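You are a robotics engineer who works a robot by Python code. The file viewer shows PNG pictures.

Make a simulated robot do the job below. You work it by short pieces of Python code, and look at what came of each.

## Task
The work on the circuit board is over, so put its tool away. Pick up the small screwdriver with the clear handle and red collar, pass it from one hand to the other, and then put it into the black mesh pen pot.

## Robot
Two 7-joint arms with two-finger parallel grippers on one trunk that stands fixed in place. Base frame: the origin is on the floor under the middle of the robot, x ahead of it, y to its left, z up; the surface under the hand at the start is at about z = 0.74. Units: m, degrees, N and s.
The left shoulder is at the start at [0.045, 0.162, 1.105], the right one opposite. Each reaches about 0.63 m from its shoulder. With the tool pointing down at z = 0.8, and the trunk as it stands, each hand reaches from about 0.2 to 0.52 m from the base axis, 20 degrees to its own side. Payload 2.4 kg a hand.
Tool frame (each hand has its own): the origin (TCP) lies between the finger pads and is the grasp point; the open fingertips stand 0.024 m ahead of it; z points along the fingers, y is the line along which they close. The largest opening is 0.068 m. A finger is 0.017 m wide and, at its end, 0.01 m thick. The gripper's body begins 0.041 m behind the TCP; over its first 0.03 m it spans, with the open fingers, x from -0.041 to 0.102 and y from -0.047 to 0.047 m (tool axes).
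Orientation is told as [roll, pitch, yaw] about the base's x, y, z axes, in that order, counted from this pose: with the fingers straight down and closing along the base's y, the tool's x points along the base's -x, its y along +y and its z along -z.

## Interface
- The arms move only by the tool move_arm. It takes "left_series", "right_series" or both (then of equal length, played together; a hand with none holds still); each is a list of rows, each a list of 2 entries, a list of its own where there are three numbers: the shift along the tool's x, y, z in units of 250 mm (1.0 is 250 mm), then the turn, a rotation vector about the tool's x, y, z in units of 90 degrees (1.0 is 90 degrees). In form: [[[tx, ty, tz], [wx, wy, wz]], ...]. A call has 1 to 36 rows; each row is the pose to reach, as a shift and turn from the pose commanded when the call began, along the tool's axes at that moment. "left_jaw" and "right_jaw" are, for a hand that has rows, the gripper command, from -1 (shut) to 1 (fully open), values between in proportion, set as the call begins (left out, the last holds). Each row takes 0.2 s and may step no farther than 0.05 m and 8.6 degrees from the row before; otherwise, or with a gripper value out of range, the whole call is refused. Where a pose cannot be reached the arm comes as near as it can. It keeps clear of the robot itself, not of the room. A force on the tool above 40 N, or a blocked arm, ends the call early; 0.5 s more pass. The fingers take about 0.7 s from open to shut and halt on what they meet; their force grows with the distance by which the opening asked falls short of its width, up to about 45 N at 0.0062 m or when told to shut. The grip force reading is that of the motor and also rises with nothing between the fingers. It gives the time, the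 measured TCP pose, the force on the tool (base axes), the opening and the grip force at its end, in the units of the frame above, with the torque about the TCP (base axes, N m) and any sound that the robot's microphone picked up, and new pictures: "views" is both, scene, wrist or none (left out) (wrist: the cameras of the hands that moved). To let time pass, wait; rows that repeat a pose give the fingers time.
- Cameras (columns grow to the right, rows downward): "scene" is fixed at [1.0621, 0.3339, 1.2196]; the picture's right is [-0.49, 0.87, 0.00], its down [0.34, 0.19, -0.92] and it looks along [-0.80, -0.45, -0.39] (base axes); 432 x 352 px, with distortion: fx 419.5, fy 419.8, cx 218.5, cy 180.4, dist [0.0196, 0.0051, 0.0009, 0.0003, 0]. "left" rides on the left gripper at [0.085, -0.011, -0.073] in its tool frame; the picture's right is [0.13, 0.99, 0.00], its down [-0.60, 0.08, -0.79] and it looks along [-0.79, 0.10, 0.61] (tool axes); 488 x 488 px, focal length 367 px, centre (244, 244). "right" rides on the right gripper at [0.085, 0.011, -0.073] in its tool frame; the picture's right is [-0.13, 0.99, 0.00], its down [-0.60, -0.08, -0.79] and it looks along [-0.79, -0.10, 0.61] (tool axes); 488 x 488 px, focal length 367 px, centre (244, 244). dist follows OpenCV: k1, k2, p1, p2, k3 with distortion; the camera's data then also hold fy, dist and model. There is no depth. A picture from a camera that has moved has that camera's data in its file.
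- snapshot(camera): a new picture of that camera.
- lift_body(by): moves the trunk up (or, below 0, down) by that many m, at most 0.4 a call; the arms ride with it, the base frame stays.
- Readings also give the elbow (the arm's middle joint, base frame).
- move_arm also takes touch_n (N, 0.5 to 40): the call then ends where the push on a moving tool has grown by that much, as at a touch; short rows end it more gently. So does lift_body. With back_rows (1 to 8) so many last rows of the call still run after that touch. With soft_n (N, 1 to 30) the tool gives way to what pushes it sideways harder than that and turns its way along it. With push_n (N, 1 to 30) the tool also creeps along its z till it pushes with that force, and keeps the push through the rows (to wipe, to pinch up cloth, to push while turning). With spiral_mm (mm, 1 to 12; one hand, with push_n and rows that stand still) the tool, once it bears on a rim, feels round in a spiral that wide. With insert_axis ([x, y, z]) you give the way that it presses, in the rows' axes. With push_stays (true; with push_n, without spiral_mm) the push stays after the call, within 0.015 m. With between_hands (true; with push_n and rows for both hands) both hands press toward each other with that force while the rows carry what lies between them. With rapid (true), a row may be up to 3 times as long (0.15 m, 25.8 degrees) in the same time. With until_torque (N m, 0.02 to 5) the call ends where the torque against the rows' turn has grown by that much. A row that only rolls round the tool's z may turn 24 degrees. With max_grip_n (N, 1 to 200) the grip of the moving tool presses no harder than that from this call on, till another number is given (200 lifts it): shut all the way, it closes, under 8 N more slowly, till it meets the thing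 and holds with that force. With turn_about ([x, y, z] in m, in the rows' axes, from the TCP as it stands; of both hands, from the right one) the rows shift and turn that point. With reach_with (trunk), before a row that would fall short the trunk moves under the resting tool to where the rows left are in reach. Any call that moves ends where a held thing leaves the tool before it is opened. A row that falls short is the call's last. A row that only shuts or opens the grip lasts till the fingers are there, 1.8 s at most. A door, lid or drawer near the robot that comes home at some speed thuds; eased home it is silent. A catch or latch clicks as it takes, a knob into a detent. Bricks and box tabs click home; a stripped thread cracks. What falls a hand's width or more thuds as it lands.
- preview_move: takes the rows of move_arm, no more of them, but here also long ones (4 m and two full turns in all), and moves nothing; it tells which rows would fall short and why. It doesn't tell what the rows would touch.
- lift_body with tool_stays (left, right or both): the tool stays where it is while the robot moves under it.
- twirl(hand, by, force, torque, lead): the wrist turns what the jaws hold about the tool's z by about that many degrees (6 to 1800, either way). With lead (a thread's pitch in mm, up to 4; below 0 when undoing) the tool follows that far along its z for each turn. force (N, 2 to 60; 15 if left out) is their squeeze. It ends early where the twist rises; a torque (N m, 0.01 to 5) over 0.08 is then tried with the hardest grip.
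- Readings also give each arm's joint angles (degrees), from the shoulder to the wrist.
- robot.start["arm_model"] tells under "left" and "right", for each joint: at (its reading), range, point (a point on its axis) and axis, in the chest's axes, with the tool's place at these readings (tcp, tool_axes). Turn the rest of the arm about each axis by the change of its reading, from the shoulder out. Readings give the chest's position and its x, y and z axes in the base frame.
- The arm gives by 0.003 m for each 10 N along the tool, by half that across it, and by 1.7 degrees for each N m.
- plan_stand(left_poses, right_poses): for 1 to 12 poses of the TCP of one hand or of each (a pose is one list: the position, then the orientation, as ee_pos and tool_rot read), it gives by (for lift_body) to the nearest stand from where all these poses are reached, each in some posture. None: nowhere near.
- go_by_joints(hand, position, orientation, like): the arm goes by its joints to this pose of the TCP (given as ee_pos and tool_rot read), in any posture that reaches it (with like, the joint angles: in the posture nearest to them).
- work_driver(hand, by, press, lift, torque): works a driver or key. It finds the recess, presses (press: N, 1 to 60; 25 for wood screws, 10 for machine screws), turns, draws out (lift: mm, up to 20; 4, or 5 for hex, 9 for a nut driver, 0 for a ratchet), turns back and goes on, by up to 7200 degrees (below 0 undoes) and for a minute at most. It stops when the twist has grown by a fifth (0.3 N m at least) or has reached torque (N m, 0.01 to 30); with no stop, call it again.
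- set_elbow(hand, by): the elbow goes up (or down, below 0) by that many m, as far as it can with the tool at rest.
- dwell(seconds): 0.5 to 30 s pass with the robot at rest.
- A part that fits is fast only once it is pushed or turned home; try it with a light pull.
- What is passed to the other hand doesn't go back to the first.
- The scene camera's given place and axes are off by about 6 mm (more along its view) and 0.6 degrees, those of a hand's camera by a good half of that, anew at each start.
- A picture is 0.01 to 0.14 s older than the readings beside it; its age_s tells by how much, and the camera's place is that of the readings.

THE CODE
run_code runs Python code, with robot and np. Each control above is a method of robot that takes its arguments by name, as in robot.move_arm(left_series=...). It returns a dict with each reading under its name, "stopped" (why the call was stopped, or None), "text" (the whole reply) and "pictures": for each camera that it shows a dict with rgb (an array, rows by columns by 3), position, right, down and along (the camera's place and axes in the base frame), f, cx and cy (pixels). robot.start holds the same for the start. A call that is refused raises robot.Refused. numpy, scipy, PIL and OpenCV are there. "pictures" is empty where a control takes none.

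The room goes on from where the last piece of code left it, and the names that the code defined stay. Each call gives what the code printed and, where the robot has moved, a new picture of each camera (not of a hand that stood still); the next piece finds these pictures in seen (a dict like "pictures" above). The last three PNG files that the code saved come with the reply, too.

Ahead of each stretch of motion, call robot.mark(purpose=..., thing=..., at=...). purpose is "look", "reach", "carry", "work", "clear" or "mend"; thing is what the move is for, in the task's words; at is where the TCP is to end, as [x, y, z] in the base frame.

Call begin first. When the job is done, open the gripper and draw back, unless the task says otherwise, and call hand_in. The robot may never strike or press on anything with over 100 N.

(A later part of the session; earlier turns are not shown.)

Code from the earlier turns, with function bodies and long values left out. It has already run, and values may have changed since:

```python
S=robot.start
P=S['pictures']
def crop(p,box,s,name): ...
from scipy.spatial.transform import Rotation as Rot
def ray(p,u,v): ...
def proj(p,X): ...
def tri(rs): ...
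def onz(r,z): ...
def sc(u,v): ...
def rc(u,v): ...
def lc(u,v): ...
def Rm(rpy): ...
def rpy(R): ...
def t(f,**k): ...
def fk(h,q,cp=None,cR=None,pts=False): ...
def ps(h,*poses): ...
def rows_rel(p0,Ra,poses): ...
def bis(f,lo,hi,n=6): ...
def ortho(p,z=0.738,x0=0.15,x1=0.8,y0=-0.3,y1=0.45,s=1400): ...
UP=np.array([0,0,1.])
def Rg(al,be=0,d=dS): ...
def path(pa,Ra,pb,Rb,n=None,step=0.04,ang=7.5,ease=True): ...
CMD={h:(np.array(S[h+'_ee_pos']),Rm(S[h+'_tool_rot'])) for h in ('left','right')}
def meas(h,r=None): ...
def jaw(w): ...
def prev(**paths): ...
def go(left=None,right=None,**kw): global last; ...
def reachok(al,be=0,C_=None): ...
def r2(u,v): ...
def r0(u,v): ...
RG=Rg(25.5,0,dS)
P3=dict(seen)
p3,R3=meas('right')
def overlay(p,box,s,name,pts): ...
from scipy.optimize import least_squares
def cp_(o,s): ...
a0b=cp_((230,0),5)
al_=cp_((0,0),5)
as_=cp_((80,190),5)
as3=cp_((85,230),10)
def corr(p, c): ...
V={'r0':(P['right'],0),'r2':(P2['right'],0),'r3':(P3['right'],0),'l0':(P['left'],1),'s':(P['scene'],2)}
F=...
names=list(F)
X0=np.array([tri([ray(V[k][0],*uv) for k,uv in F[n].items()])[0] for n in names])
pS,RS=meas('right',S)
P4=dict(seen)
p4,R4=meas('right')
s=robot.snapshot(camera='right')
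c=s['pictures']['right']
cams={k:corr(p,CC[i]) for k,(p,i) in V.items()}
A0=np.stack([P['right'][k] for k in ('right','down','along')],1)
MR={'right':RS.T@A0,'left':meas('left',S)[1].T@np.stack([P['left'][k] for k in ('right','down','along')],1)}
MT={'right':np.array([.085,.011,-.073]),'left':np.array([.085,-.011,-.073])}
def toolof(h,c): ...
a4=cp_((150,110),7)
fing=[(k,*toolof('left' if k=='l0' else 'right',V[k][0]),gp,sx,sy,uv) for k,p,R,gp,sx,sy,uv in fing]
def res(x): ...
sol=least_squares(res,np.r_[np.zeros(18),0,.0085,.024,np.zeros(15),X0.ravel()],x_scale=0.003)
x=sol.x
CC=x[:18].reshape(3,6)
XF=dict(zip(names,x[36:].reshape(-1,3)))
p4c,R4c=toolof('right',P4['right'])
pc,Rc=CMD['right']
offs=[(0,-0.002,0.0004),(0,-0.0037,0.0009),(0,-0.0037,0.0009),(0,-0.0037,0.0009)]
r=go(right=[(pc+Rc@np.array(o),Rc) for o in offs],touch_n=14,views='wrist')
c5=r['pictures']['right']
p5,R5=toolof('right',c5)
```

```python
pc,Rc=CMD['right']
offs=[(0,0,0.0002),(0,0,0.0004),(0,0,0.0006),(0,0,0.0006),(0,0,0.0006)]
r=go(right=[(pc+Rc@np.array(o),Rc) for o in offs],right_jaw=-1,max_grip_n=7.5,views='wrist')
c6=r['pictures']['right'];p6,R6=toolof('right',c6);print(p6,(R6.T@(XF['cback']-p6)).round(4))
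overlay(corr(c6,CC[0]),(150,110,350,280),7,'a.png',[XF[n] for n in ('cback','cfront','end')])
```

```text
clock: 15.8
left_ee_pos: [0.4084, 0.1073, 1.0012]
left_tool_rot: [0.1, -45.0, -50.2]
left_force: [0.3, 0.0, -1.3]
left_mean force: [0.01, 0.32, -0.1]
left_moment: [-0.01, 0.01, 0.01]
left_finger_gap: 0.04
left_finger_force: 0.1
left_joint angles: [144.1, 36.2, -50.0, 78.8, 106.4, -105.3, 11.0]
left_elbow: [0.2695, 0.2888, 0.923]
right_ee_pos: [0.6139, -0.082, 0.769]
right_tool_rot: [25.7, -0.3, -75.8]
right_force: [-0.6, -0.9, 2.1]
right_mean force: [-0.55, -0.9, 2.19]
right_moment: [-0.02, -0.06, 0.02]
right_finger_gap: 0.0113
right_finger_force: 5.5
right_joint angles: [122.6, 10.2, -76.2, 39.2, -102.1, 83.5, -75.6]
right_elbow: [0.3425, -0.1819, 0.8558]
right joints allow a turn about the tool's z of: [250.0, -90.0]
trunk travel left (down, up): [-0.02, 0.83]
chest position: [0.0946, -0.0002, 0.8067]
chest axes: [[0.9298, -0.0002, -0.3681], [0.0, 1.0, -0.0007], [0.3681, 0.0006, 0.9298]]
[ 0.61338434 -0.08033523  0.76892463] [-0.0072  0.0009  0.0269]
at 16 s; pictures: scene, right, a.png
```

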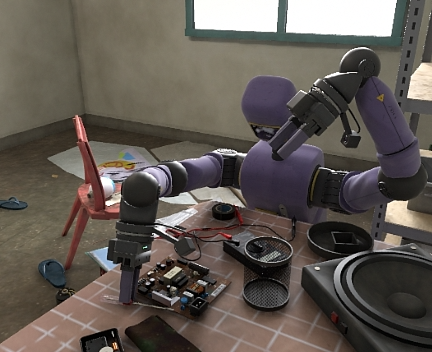

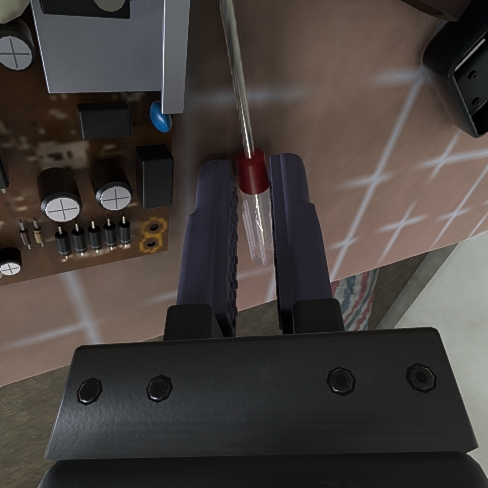

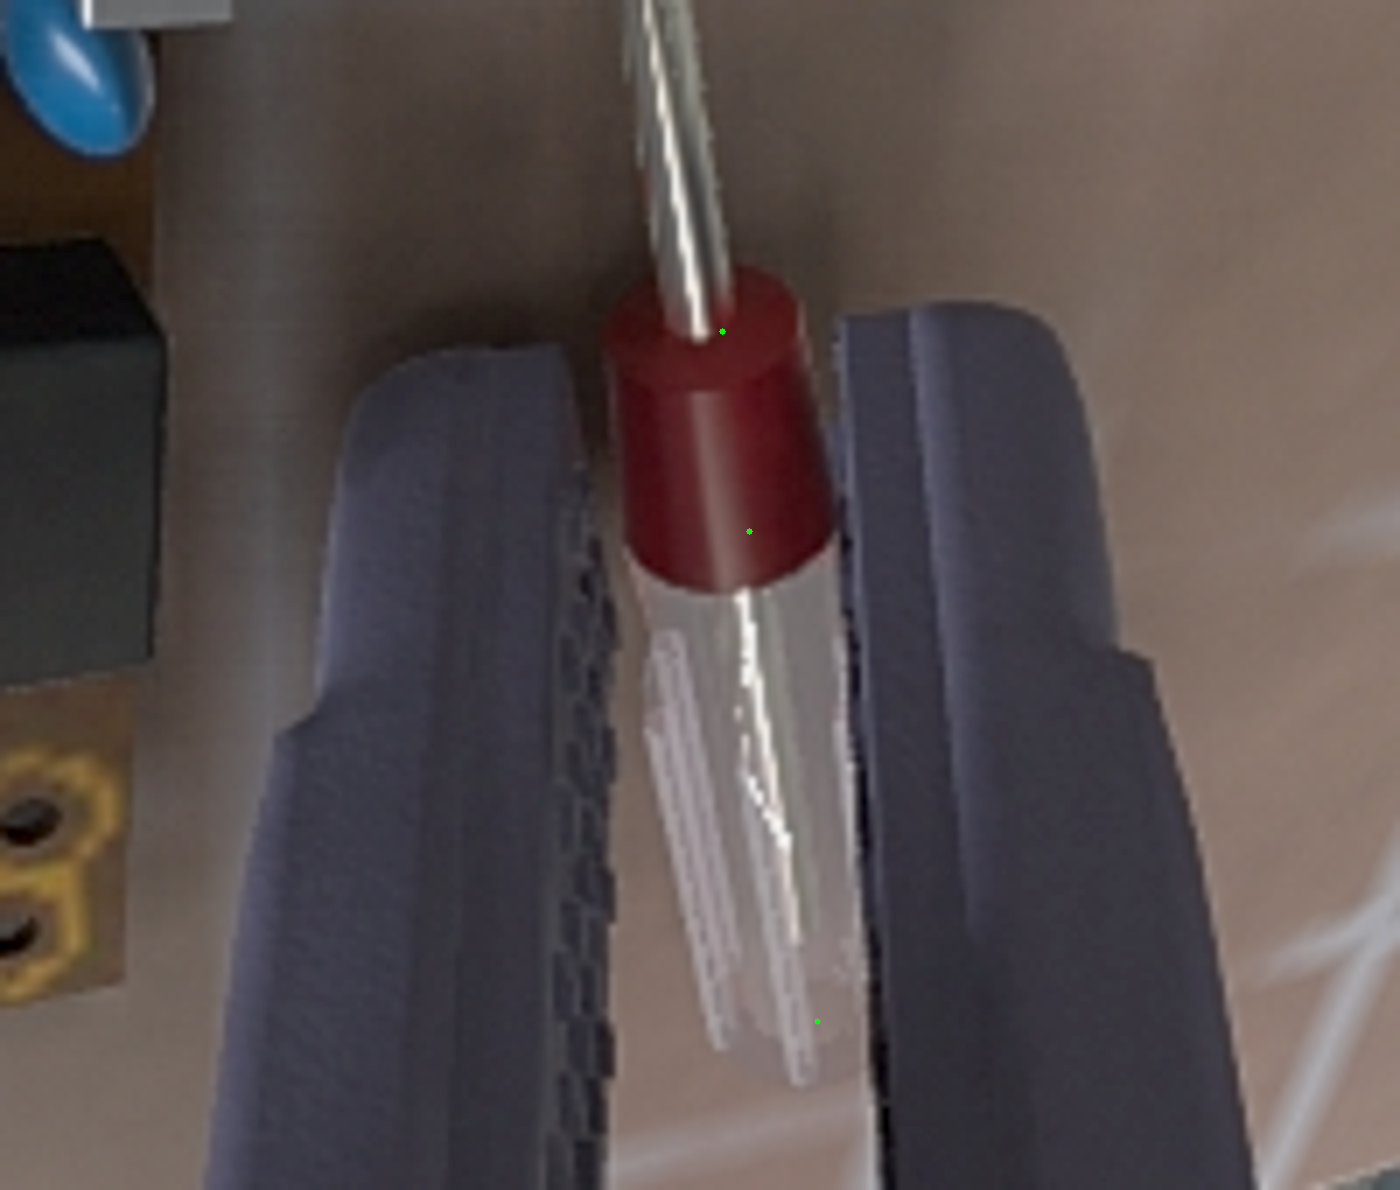

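```python
CMD['right']=(np.array([0.6138,-0.0813,0.7685]),RG);pc,Rc=CMD['right']
H=np.array([0.47,0.0,0.955])
RH=Rm([0,-90,60])
robot.mark(purpose="carry",thing="small screwdriver with the clear handle and red collar",at=[float(a) for a in H-0.025*RH[:,2]])
r=go(right=[(pc+UP*z,Rc) for z in (0.002,0.005,0.009,0.013)],views='wrist')
c7=r['pictures']['right'];p7,R7=toolof('right',c7)
overlay(corr(c7,CC[0]),(150,110,350,280),7,'a.png',[])
```

```text
clock: 17.1
left_ee_pos: [0.4084, 0.1075, 1.0012]
left_tool_rot: [0.1, -45.0, -50.2]
left_force: [0.2, 1.1, 1.1]
left_moment: [0.03, 0.03, -0.01]
left_finger_gap: 0.04
left_finger_force: 0.0
left_joint angles: [144.1, 36.2, -50.0, 78.8, 106.4, -105.3, 11.0]
left_elbow: [0.2695, 0.2888, 0.923]
right_ee_pos: [0.615, -0.0819, 0.7794]
right_tool_rot: [25.7, -0.2, -75.7]
right_force: [1.0, -0.3, -0.6]
right_moment: [0.03, 0.03, 0.0]
right_finger_gap: 0.0113
right_finger_force: 5.2
right_joint angles: [124.6, 8.2, -75.8, 34.4, -101.5, 84.5, -78.2]
right_elbow: [0.3362, -0.1721, 0.8637]
right joints allow a turn about the tool's z of: [250.0, -90.0]
trunk travel left (down, up): [-0.02, 0.83]
chest position: [0.095, -0.0, 0.8066]
chest axes: [[0.9296, -0.0003, -0.3686], [0.0, 1.0, -0.0009], [0.3686, 0.0008, 0.9296]]
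at 17 s; pictures: scene, right, a.png
```

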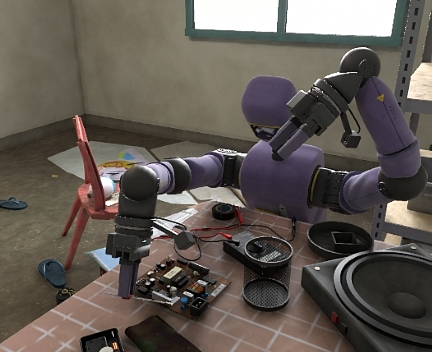

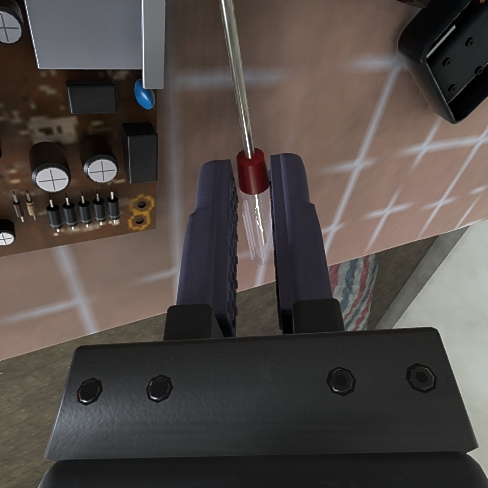

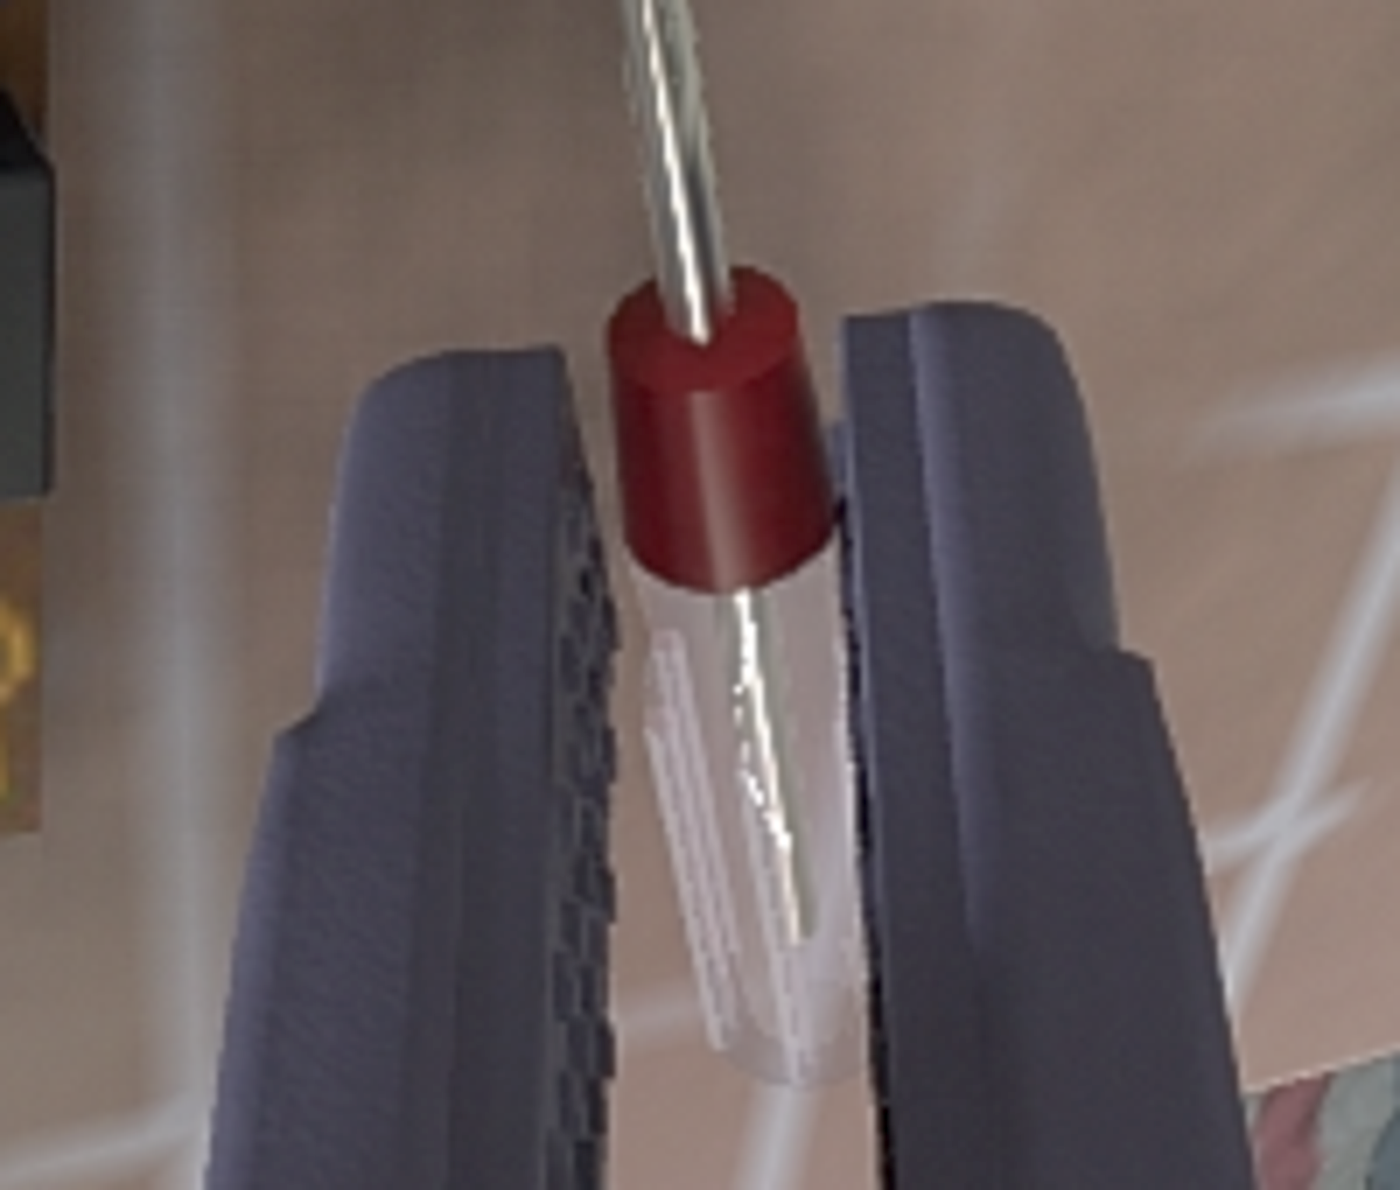

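```python
# pot from corrected cameras
cl=corr(P['left'],CC[1]);cs=corr(P['scene'],CC[2]);cr=corr(P['right'],CC[0])
rim=[(cl,al_(*uv)) for uv in [(648,270),(700,125),(860,52),(1030,130),(1115,320),(1060,470),(920,527),(730,450)]]+[(cs,as_(*uv)) for uv in [(827,295),(935,240),(1058,312),(950,368)]]+[(cr,a0b(*uv)) for uv in [(1093,420),(1210,525),(1170,260)]]
def rr(x): return [np.linalg.norm((o+d*(x[2]-o[2])/d[2])[:2]-x[:2])-x[3] for o,d in (ray(c,*uv) for c,uv in rim)]
s_=least_squares(rr,[.49,.12,.83,.04]);POT=s_.x;print('pot',POT.round(4),s_.fun.round(4))
RH=Rm([0,-90,55]);H=np.array([0.475,0.01,0.95]);K=np.array([0,0,0.0255])
pc,Rc=CMD['right'];k0=pc+Rc@K
rv=Rot.from_matrix(Rc.T@RH).as_rotvec();print(np.degrees(np.linalg.norm(rv)))
n=26;ts=np.arange(1,n+1)/n
def trap(t,a=0.2):
    t=np.clip(t,0,1);v=1/(1-a)
    return np.where(t<a,v*t*t/(2*a),np.where(t>1-a,1-v*(1-t)**2/(2*a),v*(t-a/2)))
k1=k0+np.array([-0.035,0,0.14])
pp=[]
for t_ in ts:
    s=float(trap(t_));k=(1-s)**2*k0+2*s*(1-s)*k1+s*s*H;R=Rc@Rot.from_rotvec(rv*s).as_matrix();pp.append((k-R@K,R))
pts=np.array([[.086,0,.0255],[-.05,0,.0255],[.11,.035,-.06],[.11,-.02,-.06],[.11,.035,-.1],[.11,-.02,-.1],[.04,.047,-.041],[.04,-.047,-.041],[-.04,.047,-.041],[-.04,-.047,-.041]])
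pl_,Rl_=meas('left');Lp=pl_+np.r_[pts[2:],[[0,.03,.024],[0,-.03,.024]]]@Rl_.T
for p,R in pp[::2]+pp[-1:]:
    W=p+pts@R.T;dp=np.hypot(np.maximum(np.linalg.norm(W[:,:2]-POT[:2],axis=1)-.043,0),np.maximum(W[:,2]-POT[2],0))
    print(p.round(3),rpy(R).round(0),'minz',W[:,2].min().round(3),'pot',dp.min().round(3),'left',np.linalg.norm(W[:,None]-Lp[None],axis=2).min().round(3),'wrist',np.linalg.norm(p-.166*R[:,2]-[.113,-.162,.797]).round(3))
prev(right=pp)
```

```text
pot [0.49   0.1205 0.835  0.0392] [ 0.0007  0.0001  0.001   0.0001 -0.0009 -0.0003  0.0002  0.001  -0.0012
 -0.0001  0.      0.0006 -0.0007  0.0001 -0.0006]
129.2086101457251
[ 0.613 -0.081  0.783] [ 26.  -0. -75.] minz 0.759 pot 0.076 left 0.18 wrist 0.455
[ 0.609 -0.081  0.792] [ 29.  -3. -73.] minz 0.766 pot 0.073 left 0.174 wrist 0.446
[ 0.601 -0.08   0.811] [ 34.  -8. -67.] minz 0.778 pot 0.074 left 0.153 wrist 0.427
[ 0.589 -0.078  0.832] [ 41. -15. -61.] minz 0.791 pot 0.067 left 0.137 wrist 0.402
[ 0.576 -0.075  0.852] [ 47. -23. -55.] minz 0.802 pot 0.07 left 0.126 wrist 0.379
[ 0.563 -0.071  0.871] [ 52. -32. -50.] minz 0.812 pot 0.079 left 0.126 wrist 0.357
[ 0.548 -0.065  0.887] [ 57. -41. -45.] minz 0.82 pot 0.092 left 0.138 wrist 0.338
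[ 0.533 -0.058  0.902] [ 61. -50. -40.] minz 0.825 pot 0.091 left 0.142 wrist 0.322
[ 0.517 -0.05   0.915] [ 65. -59. -36.] minz 0.824 pot 0.088 left 0.132 wrist 0.31
[ 0.5   -0.039  0.927] [ 70. -69. -32.] minz 0.826 pot 0.085 left 0.126 wrist 0.301
[ 0.483 -0.028  0.938] [ 73. -78. -28.] minz 0.83 pot 0.081 left 0.109 wrist 0.296
[ 0.469 -0.017  0.946] [ 76. -86. -25.] minz 0.836 pot 0.077 left 0.098 wrist 0.295
[ 0.461 -0.012  0.95 ] [ 78. -90. -23.] minz 0.84 pot 0.075 left 0.093 wrist 0.295
solution.py:74: UserWarning: Gimbal lock detected. Setting third angle to zero since it is not possible to uniquely determine all angles.
[ 0.46  -0.011  0.95 ] [ 55. -90.   0.] minz 0.84 pot 0.074 left 0.093 wrist 0.295
every row is in reach
at 17 s; pictures: scene
```

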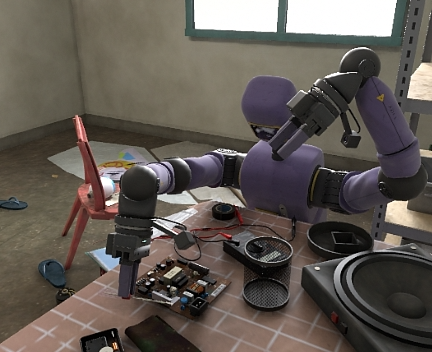

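```python
robot.mark(purpose="carry",thing="small screwdriver with the clear handle and red collar",at=[float(a) for a in pp[-1][0]])
r=go(right=pp,views='both')
P8=dict(r['pictures']);P8['left']=robot.snapshot(camera='left')['pictures']['left']
p8,R8=toolof('right',P8['right'])
SD=np.array([[-.0495,0,.0255],[-.0065,0,.0255],[.0065,0,.0255],[.0845,0,.025]])
W=p8+SD@R8.T;print(W)
overlay(corr(P8['left'],CC[1]),(110,0,370,260),5,'a.png',W)
overlay(corr(P8['scene'],CC[2]),(150,90,330,270),7,'b.png',W)
overlay(corr(P8['right'],CC[0]),(150,110,350,280),7,'c.png',W)
```

```text
clock: 23.0
left_ee_pos: [0.4086, 0.1085, 1.0]
left_tool_rot: [0.1, -45.0, -50.2]
left_force: [1.0, 0.4, -0.3]
left_moment: [0.0, 0.0, 0.03]
left_finger_gap: 0.04
left_finger_force: 0.1
left_joint angles: [144.0, 36.2, -50.0, 78.7, 106.3, -105.3, 10.9]
left_elbow: [0.2695, 0.2888, 0.923]
right_ee_pos: [0.4607, -0.0116, 0.948]
right_tool_rot: [175.4, -90.0, -120.4]
right_force: [-0.5, 0.0, 0.4]
right_moment: [0.0, 0.01, -0.05]
right_finger_gap: 0.0113
right_finger_force: 5.5
right_joint angles: [126.3, 49.5, -70.3, 114.5, -103.5, 28.1, -146.8]
right_elbow: [0.2749, -0.3263, 0.8531]
right joints allow a turn about the tool's z of: [360.0, -100.0]
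trunk travel left (down, up): [-0.02, 0.83]
chest position: [0.0943, -0.0006, 0.8067]
chest axes: [[0.9299, 0.0, -0.3678], [0.0, 1.0, -0.0001], [0.3678, 0.0001, 0.9299]]
[[0.47552508 0.00926164 0.99808946]
 [0.47548495 0.00923311 0.95508948]
 [0.47547281 0.00922448 0.94208949]
 [0.47511382 0.00876273 0.86409008]]
at 23 s; pictures: scene, right, a.png, b.png, c.png
```

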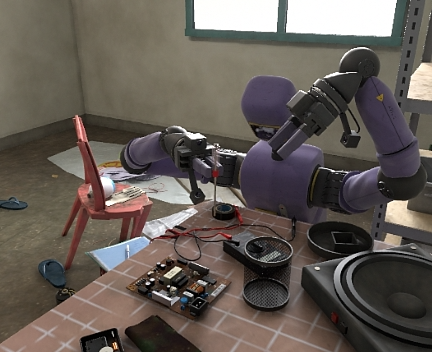

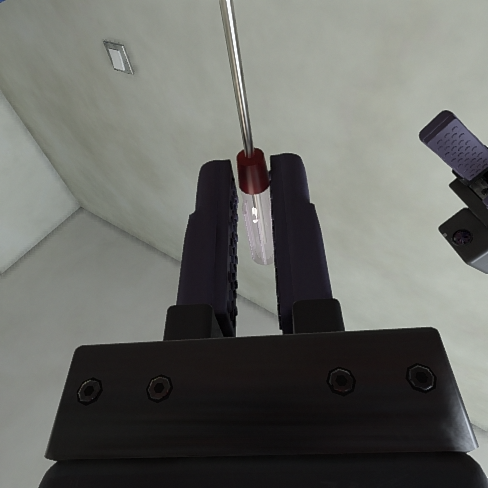

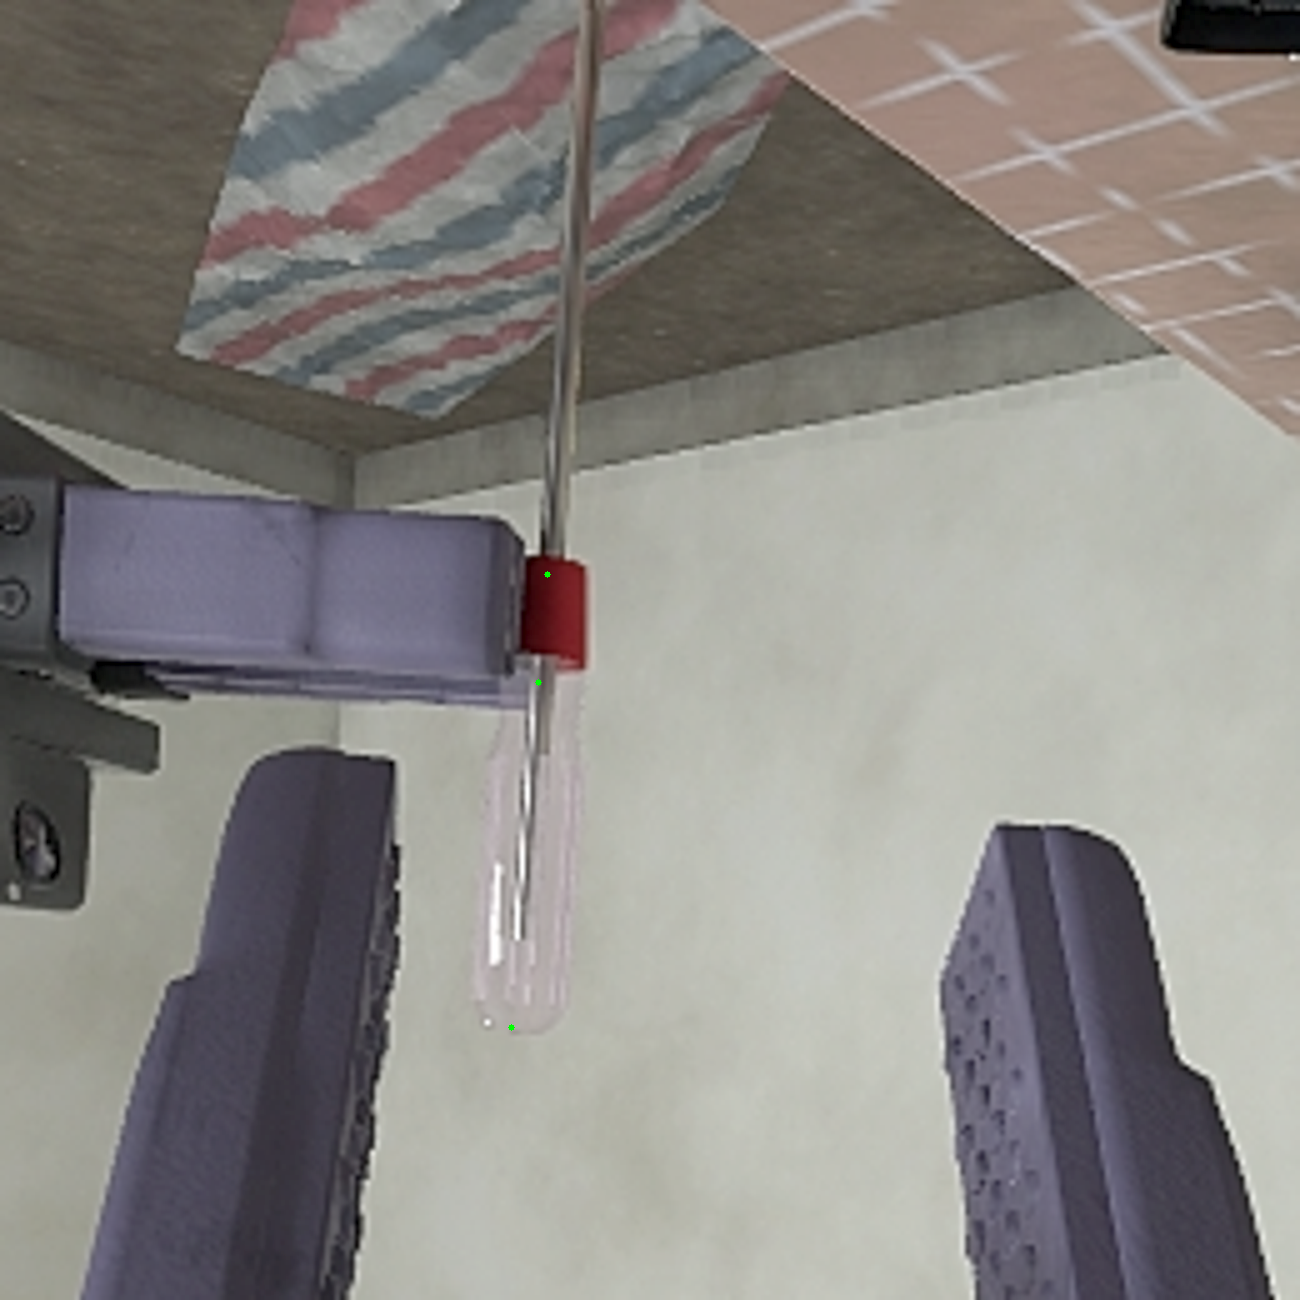

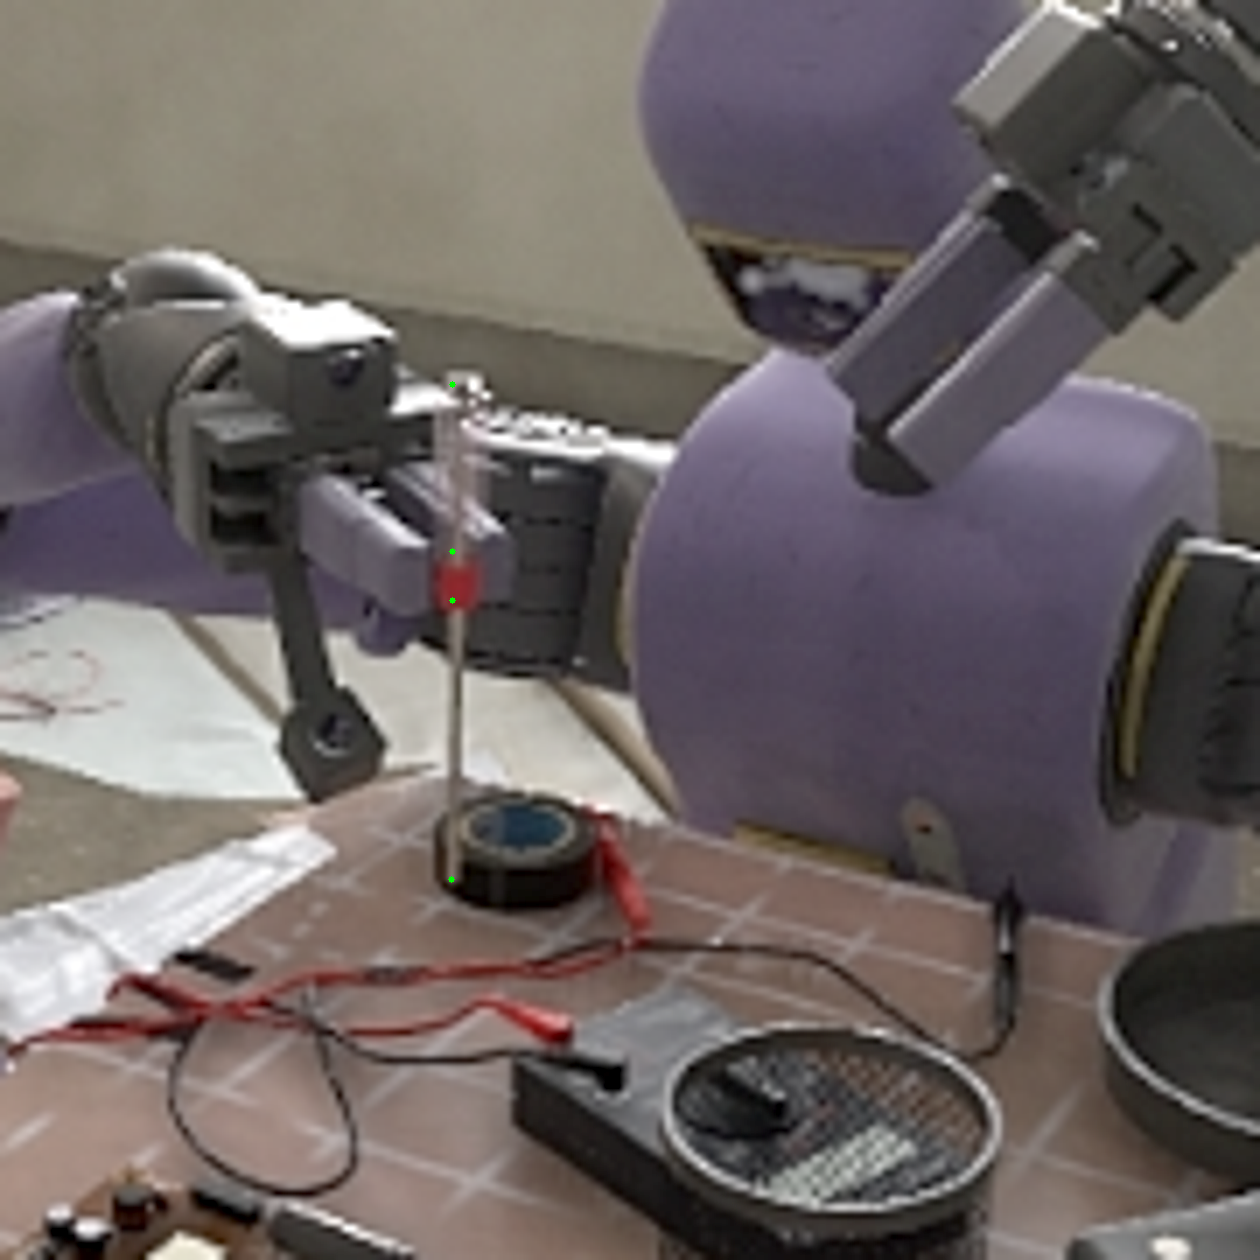

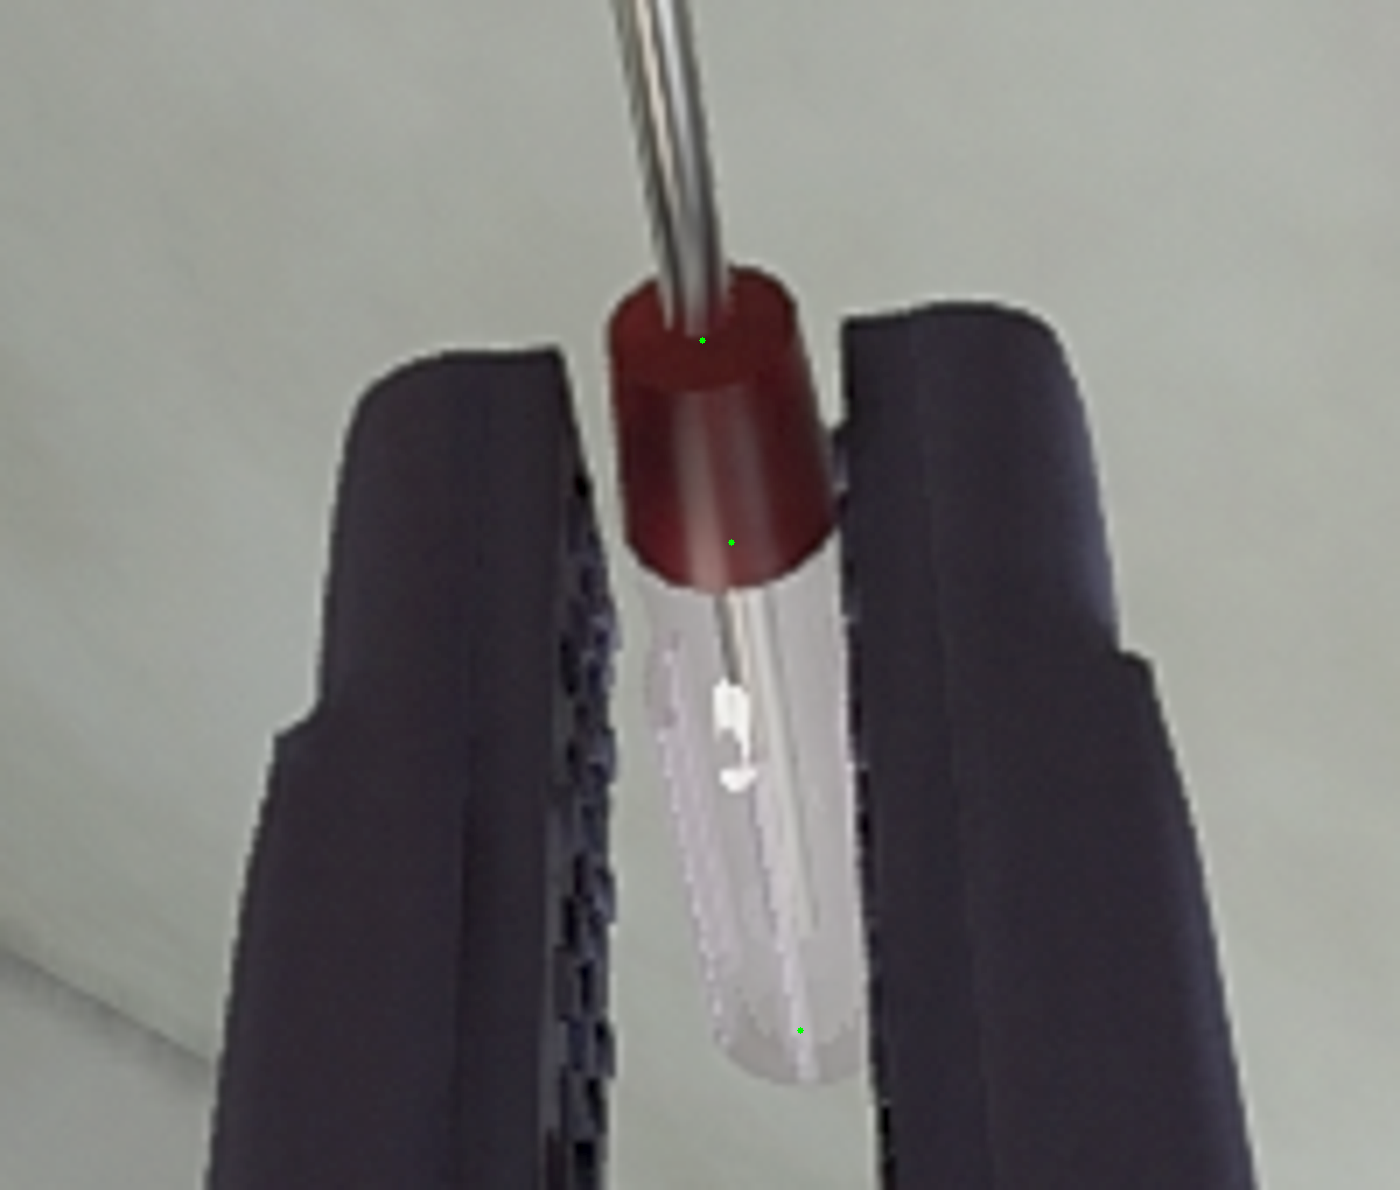

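```python
pl0,Rl0=toolof('left',P8['left']);print(pl0,meas('left')[0])
CMD['left']=((pl0+meas('left')[0])/2,meas('left')[1]);pc,Rc=CMD['left']
G=np.array([0.476,0.0098,0.982]);gl=G-0.008*Rc[:,2]
D=gl-pc;lat=(D@Rc[:,1])*Rc[:,1];rest=D-lat
pp=[(pc+rest*float(trap(t_,0.35))+lat*float(trap(t_*2,0.35)),Rc) for t_ in np.arange(1,10)/9]
prev(left=pp)
robot.mark(purpose="reach",thing="handle of the small screwdriver, to pass it to the left hand",at=[float(a) for a in gl])
r=go(left=pp,views='both')
P9=dict(r['pictures']);P9['right']=robot.snapshot(camera='right')['pictures']['right']
p9,R9=toolof('left',P9['left']);print(p9,gl)
mid=[p9+R9@(np.array([0,0,.008])+k*np.array([.707,0,.707])) for k in (-.016,0,.015,.03,.05)]
overlay(corr(P9['left'],CC[1]),(110,30,370,290),5,'a.png',mid)
overlay(corr(P9['scene'],CC[2]),(160,90,280,210),10,'b.png',[])
overlay(corr(P9['right'],CC[0]),(130,90,410,330),5,'c.png',[])
```

```text
[0.40771936 0.10732741 1.00085539] [0.4086 0.1085 1.    ]
every row is in reach
clock: 25.7
left_ee_pos: [0.4706, 0.0139, 0.9874]
left_tool_rot: [0.2, -44.7, -50.3]
left_force: [0.7, 0.7, 0.1]
left_moment: [0.05, -0.02, 0.02]
left_finger_gap: 0.04
left_finger_force: 0.1
left_joint angles: [142.7, 17.2, -55.8, 62.3, 96.0, -95.7, 7.0]
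left_elbow: [0.3014, 0.2127, 0.9329]
right_ee_pos: [0.4609, -0.0117, 0.9478]
right_tool_rot: [172.1, -89.9, -116.9]
right_force: [-0.1, -0.6, 0.0]
right_moment: [0.02, 0.02, -0.01]
right_finger_gap: 0.0113
right_finger_force: 6.0
right_joint angles: [127.2, 49.6, -71.3, 114.5, -103.7, 27.6, -146.2]
right_elbow: [0.2719, -0.3281, 0.8544]
left joints allow a turn about the tool's z of: [170.0, -170.0]
trunk travel left (down, up): [-0.02, 0.83]
chest position: [0.0951, -0.0006, 0.8052]
chest axes: [[0.9296, 0.0002, -0.3687], [0.0, 1.0, 0.0006], [0.3687, -0.0005, 0.9296]]
[0.47075879 0.01344513 0.98785366] [0.47236827 0.01413712 0.98765685]
at 26 s; pictures: scene, right, left, a.png, b.png, c.png
```

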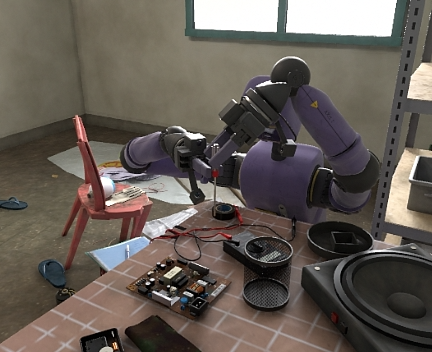

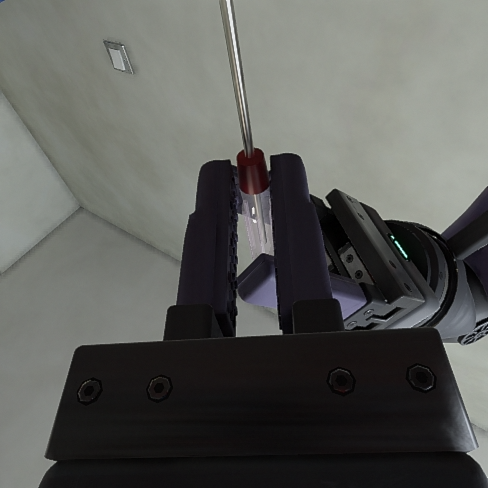

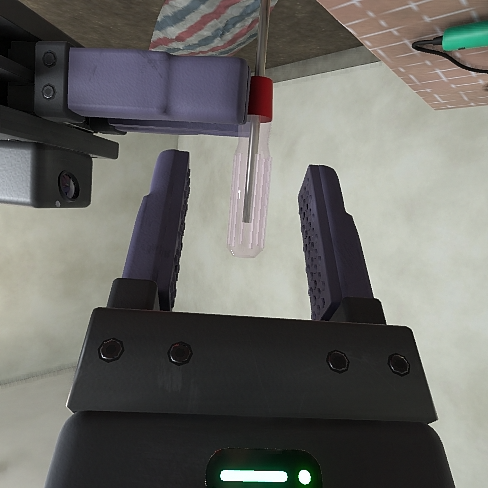

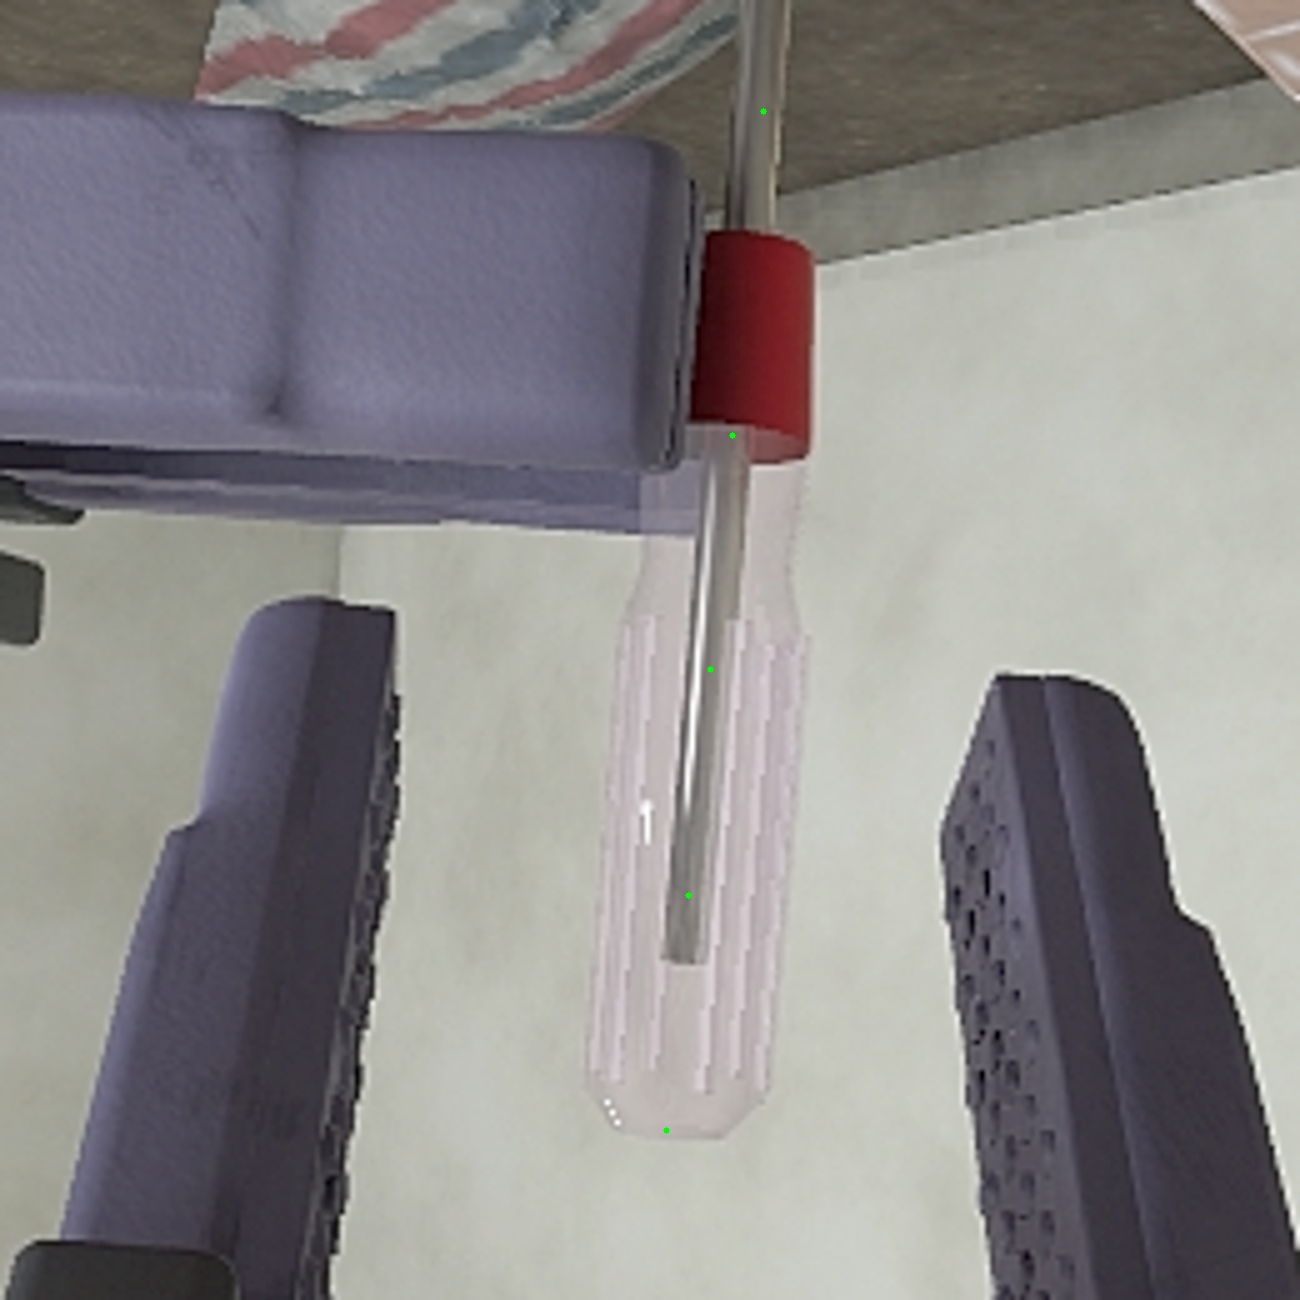

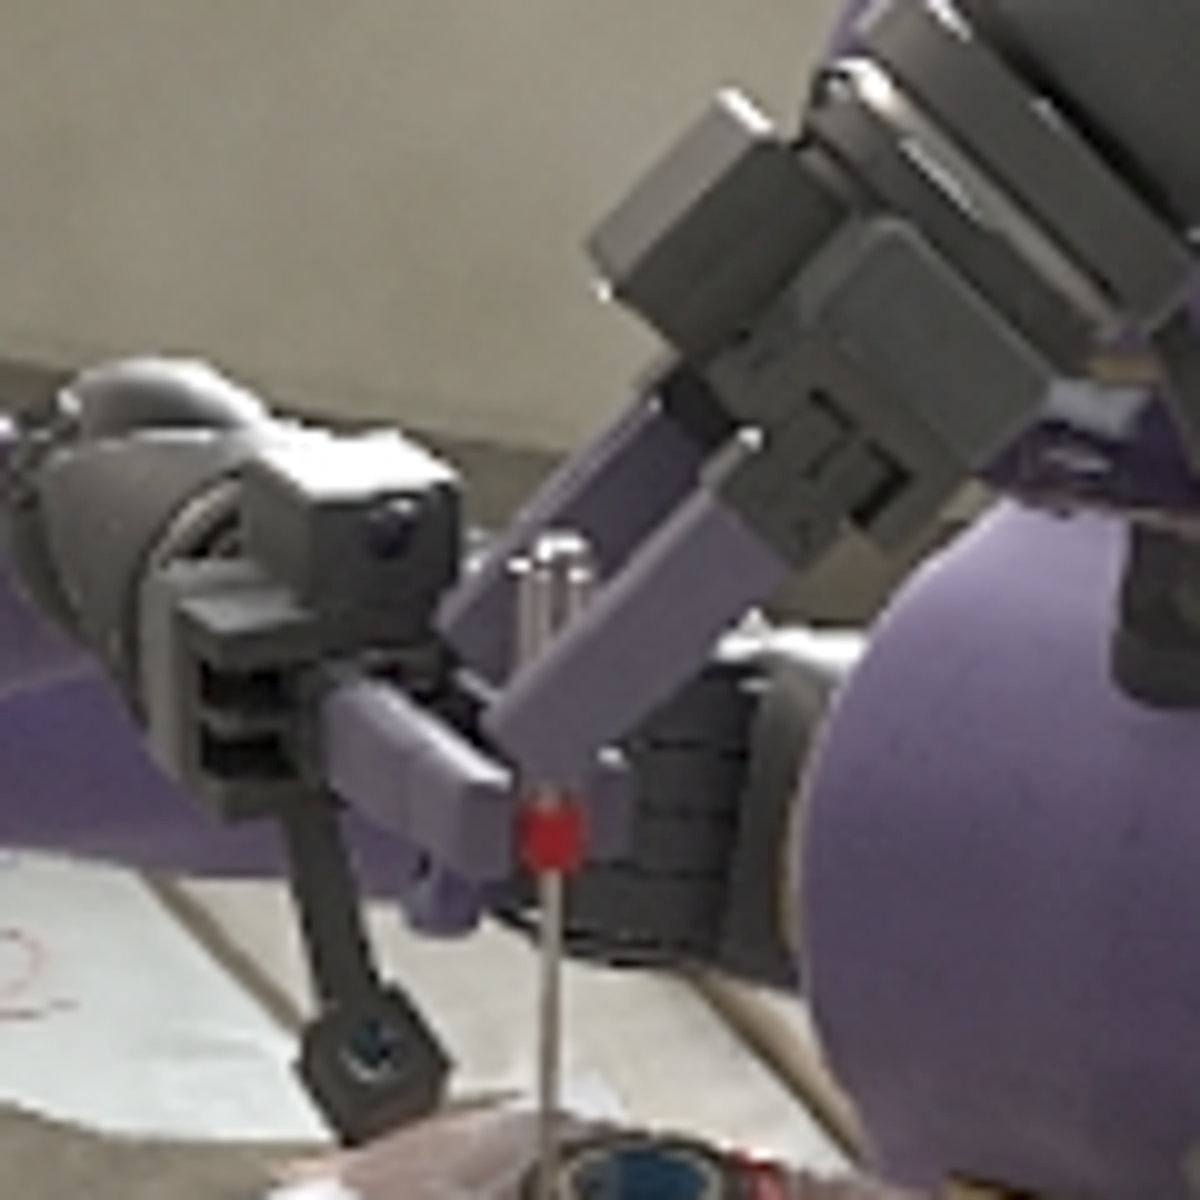

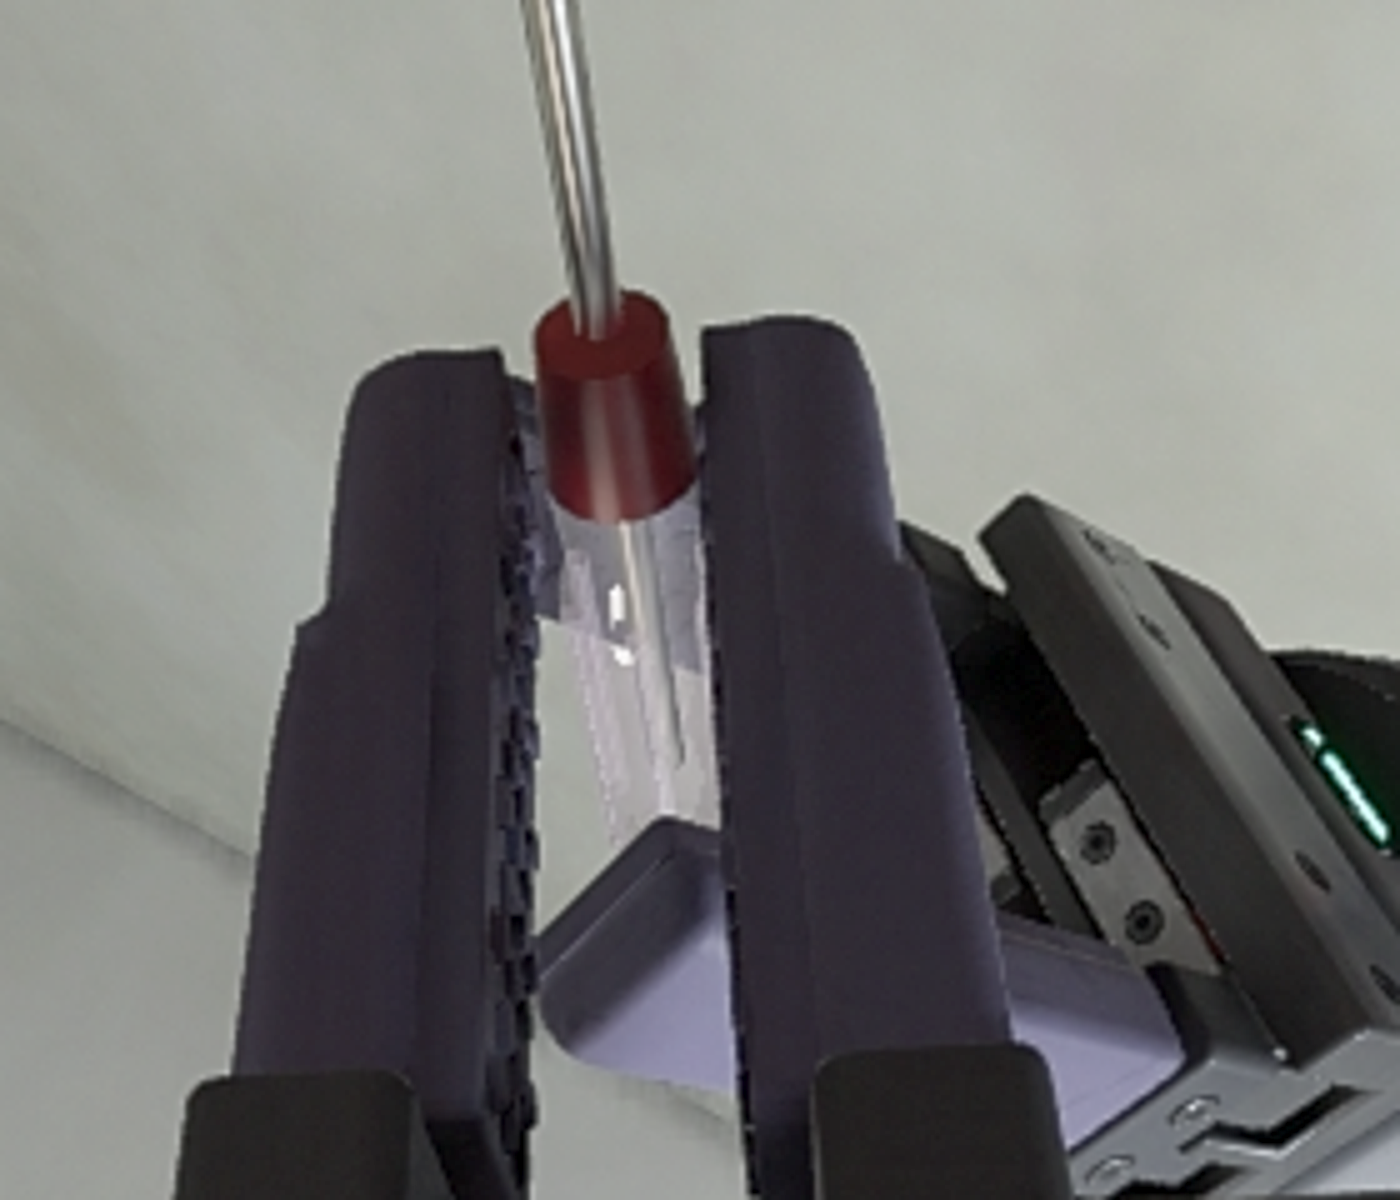

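```python
CMD['left']=((p9+meas('left')[0])/2,CMD['left'][1]);pc,Rc=CMD['left']
q=pc+0.0008*Rc[:,1]
r=go(left=[(q,Rc)]*4,left_jaw=-1,max_grip_n=25,views='wrist')
```

```text
clock: 27.9
left_ee_pos: [0.4714, 0.0173, 0.9872]
left_tool_rot: [0.4, -44.6, -50.1]
left_force: [-0.8, 1.7, -0.6]
left_moment: [0.05, 0.01, 0.0]
left_finger_gap: 0.0107
left_finger_force: 23.7
left_joint angles: [142.8, 17.2, -55.9, 61.7, 95.8, -96.1, 6.5]
left_elbow: [0.2979, 0.2144, 0.9337]
right_ee_pos: [0.4604, -0.0117, 0.9478]
right_tool_rot: [126.5, -89.7, -71.5]
right_force: [0.6, -0.8, 1.0]
right_moment: [0.04, 0.0, -0.04]
right_finger_gap: 0.0
right_finger_force: 18.9
right_joint angles: [127.3, 50.0, -71.2, 114.7, -103.4, 27.7, -146.1]
right_elbow: [0.2723, -0.3305, 0.8565]
left joints allow a turn about the tool's z of: [170.0, -170.0]
trunk travel left (down, up): [-0.019, 0.83]
chest position: [0.0951, -0.0005, 0.8052]
chest axes: [[0.9296, 0.0002, -0.3687], [0.0, 1.0, 0.0006], [0.3687, -0.0005, 0.9296]]
stopped in row 1 (right hand): the held thing left the tool; the commanded pose is now the measured one
at 28 s; pictures: scene, right, left
```

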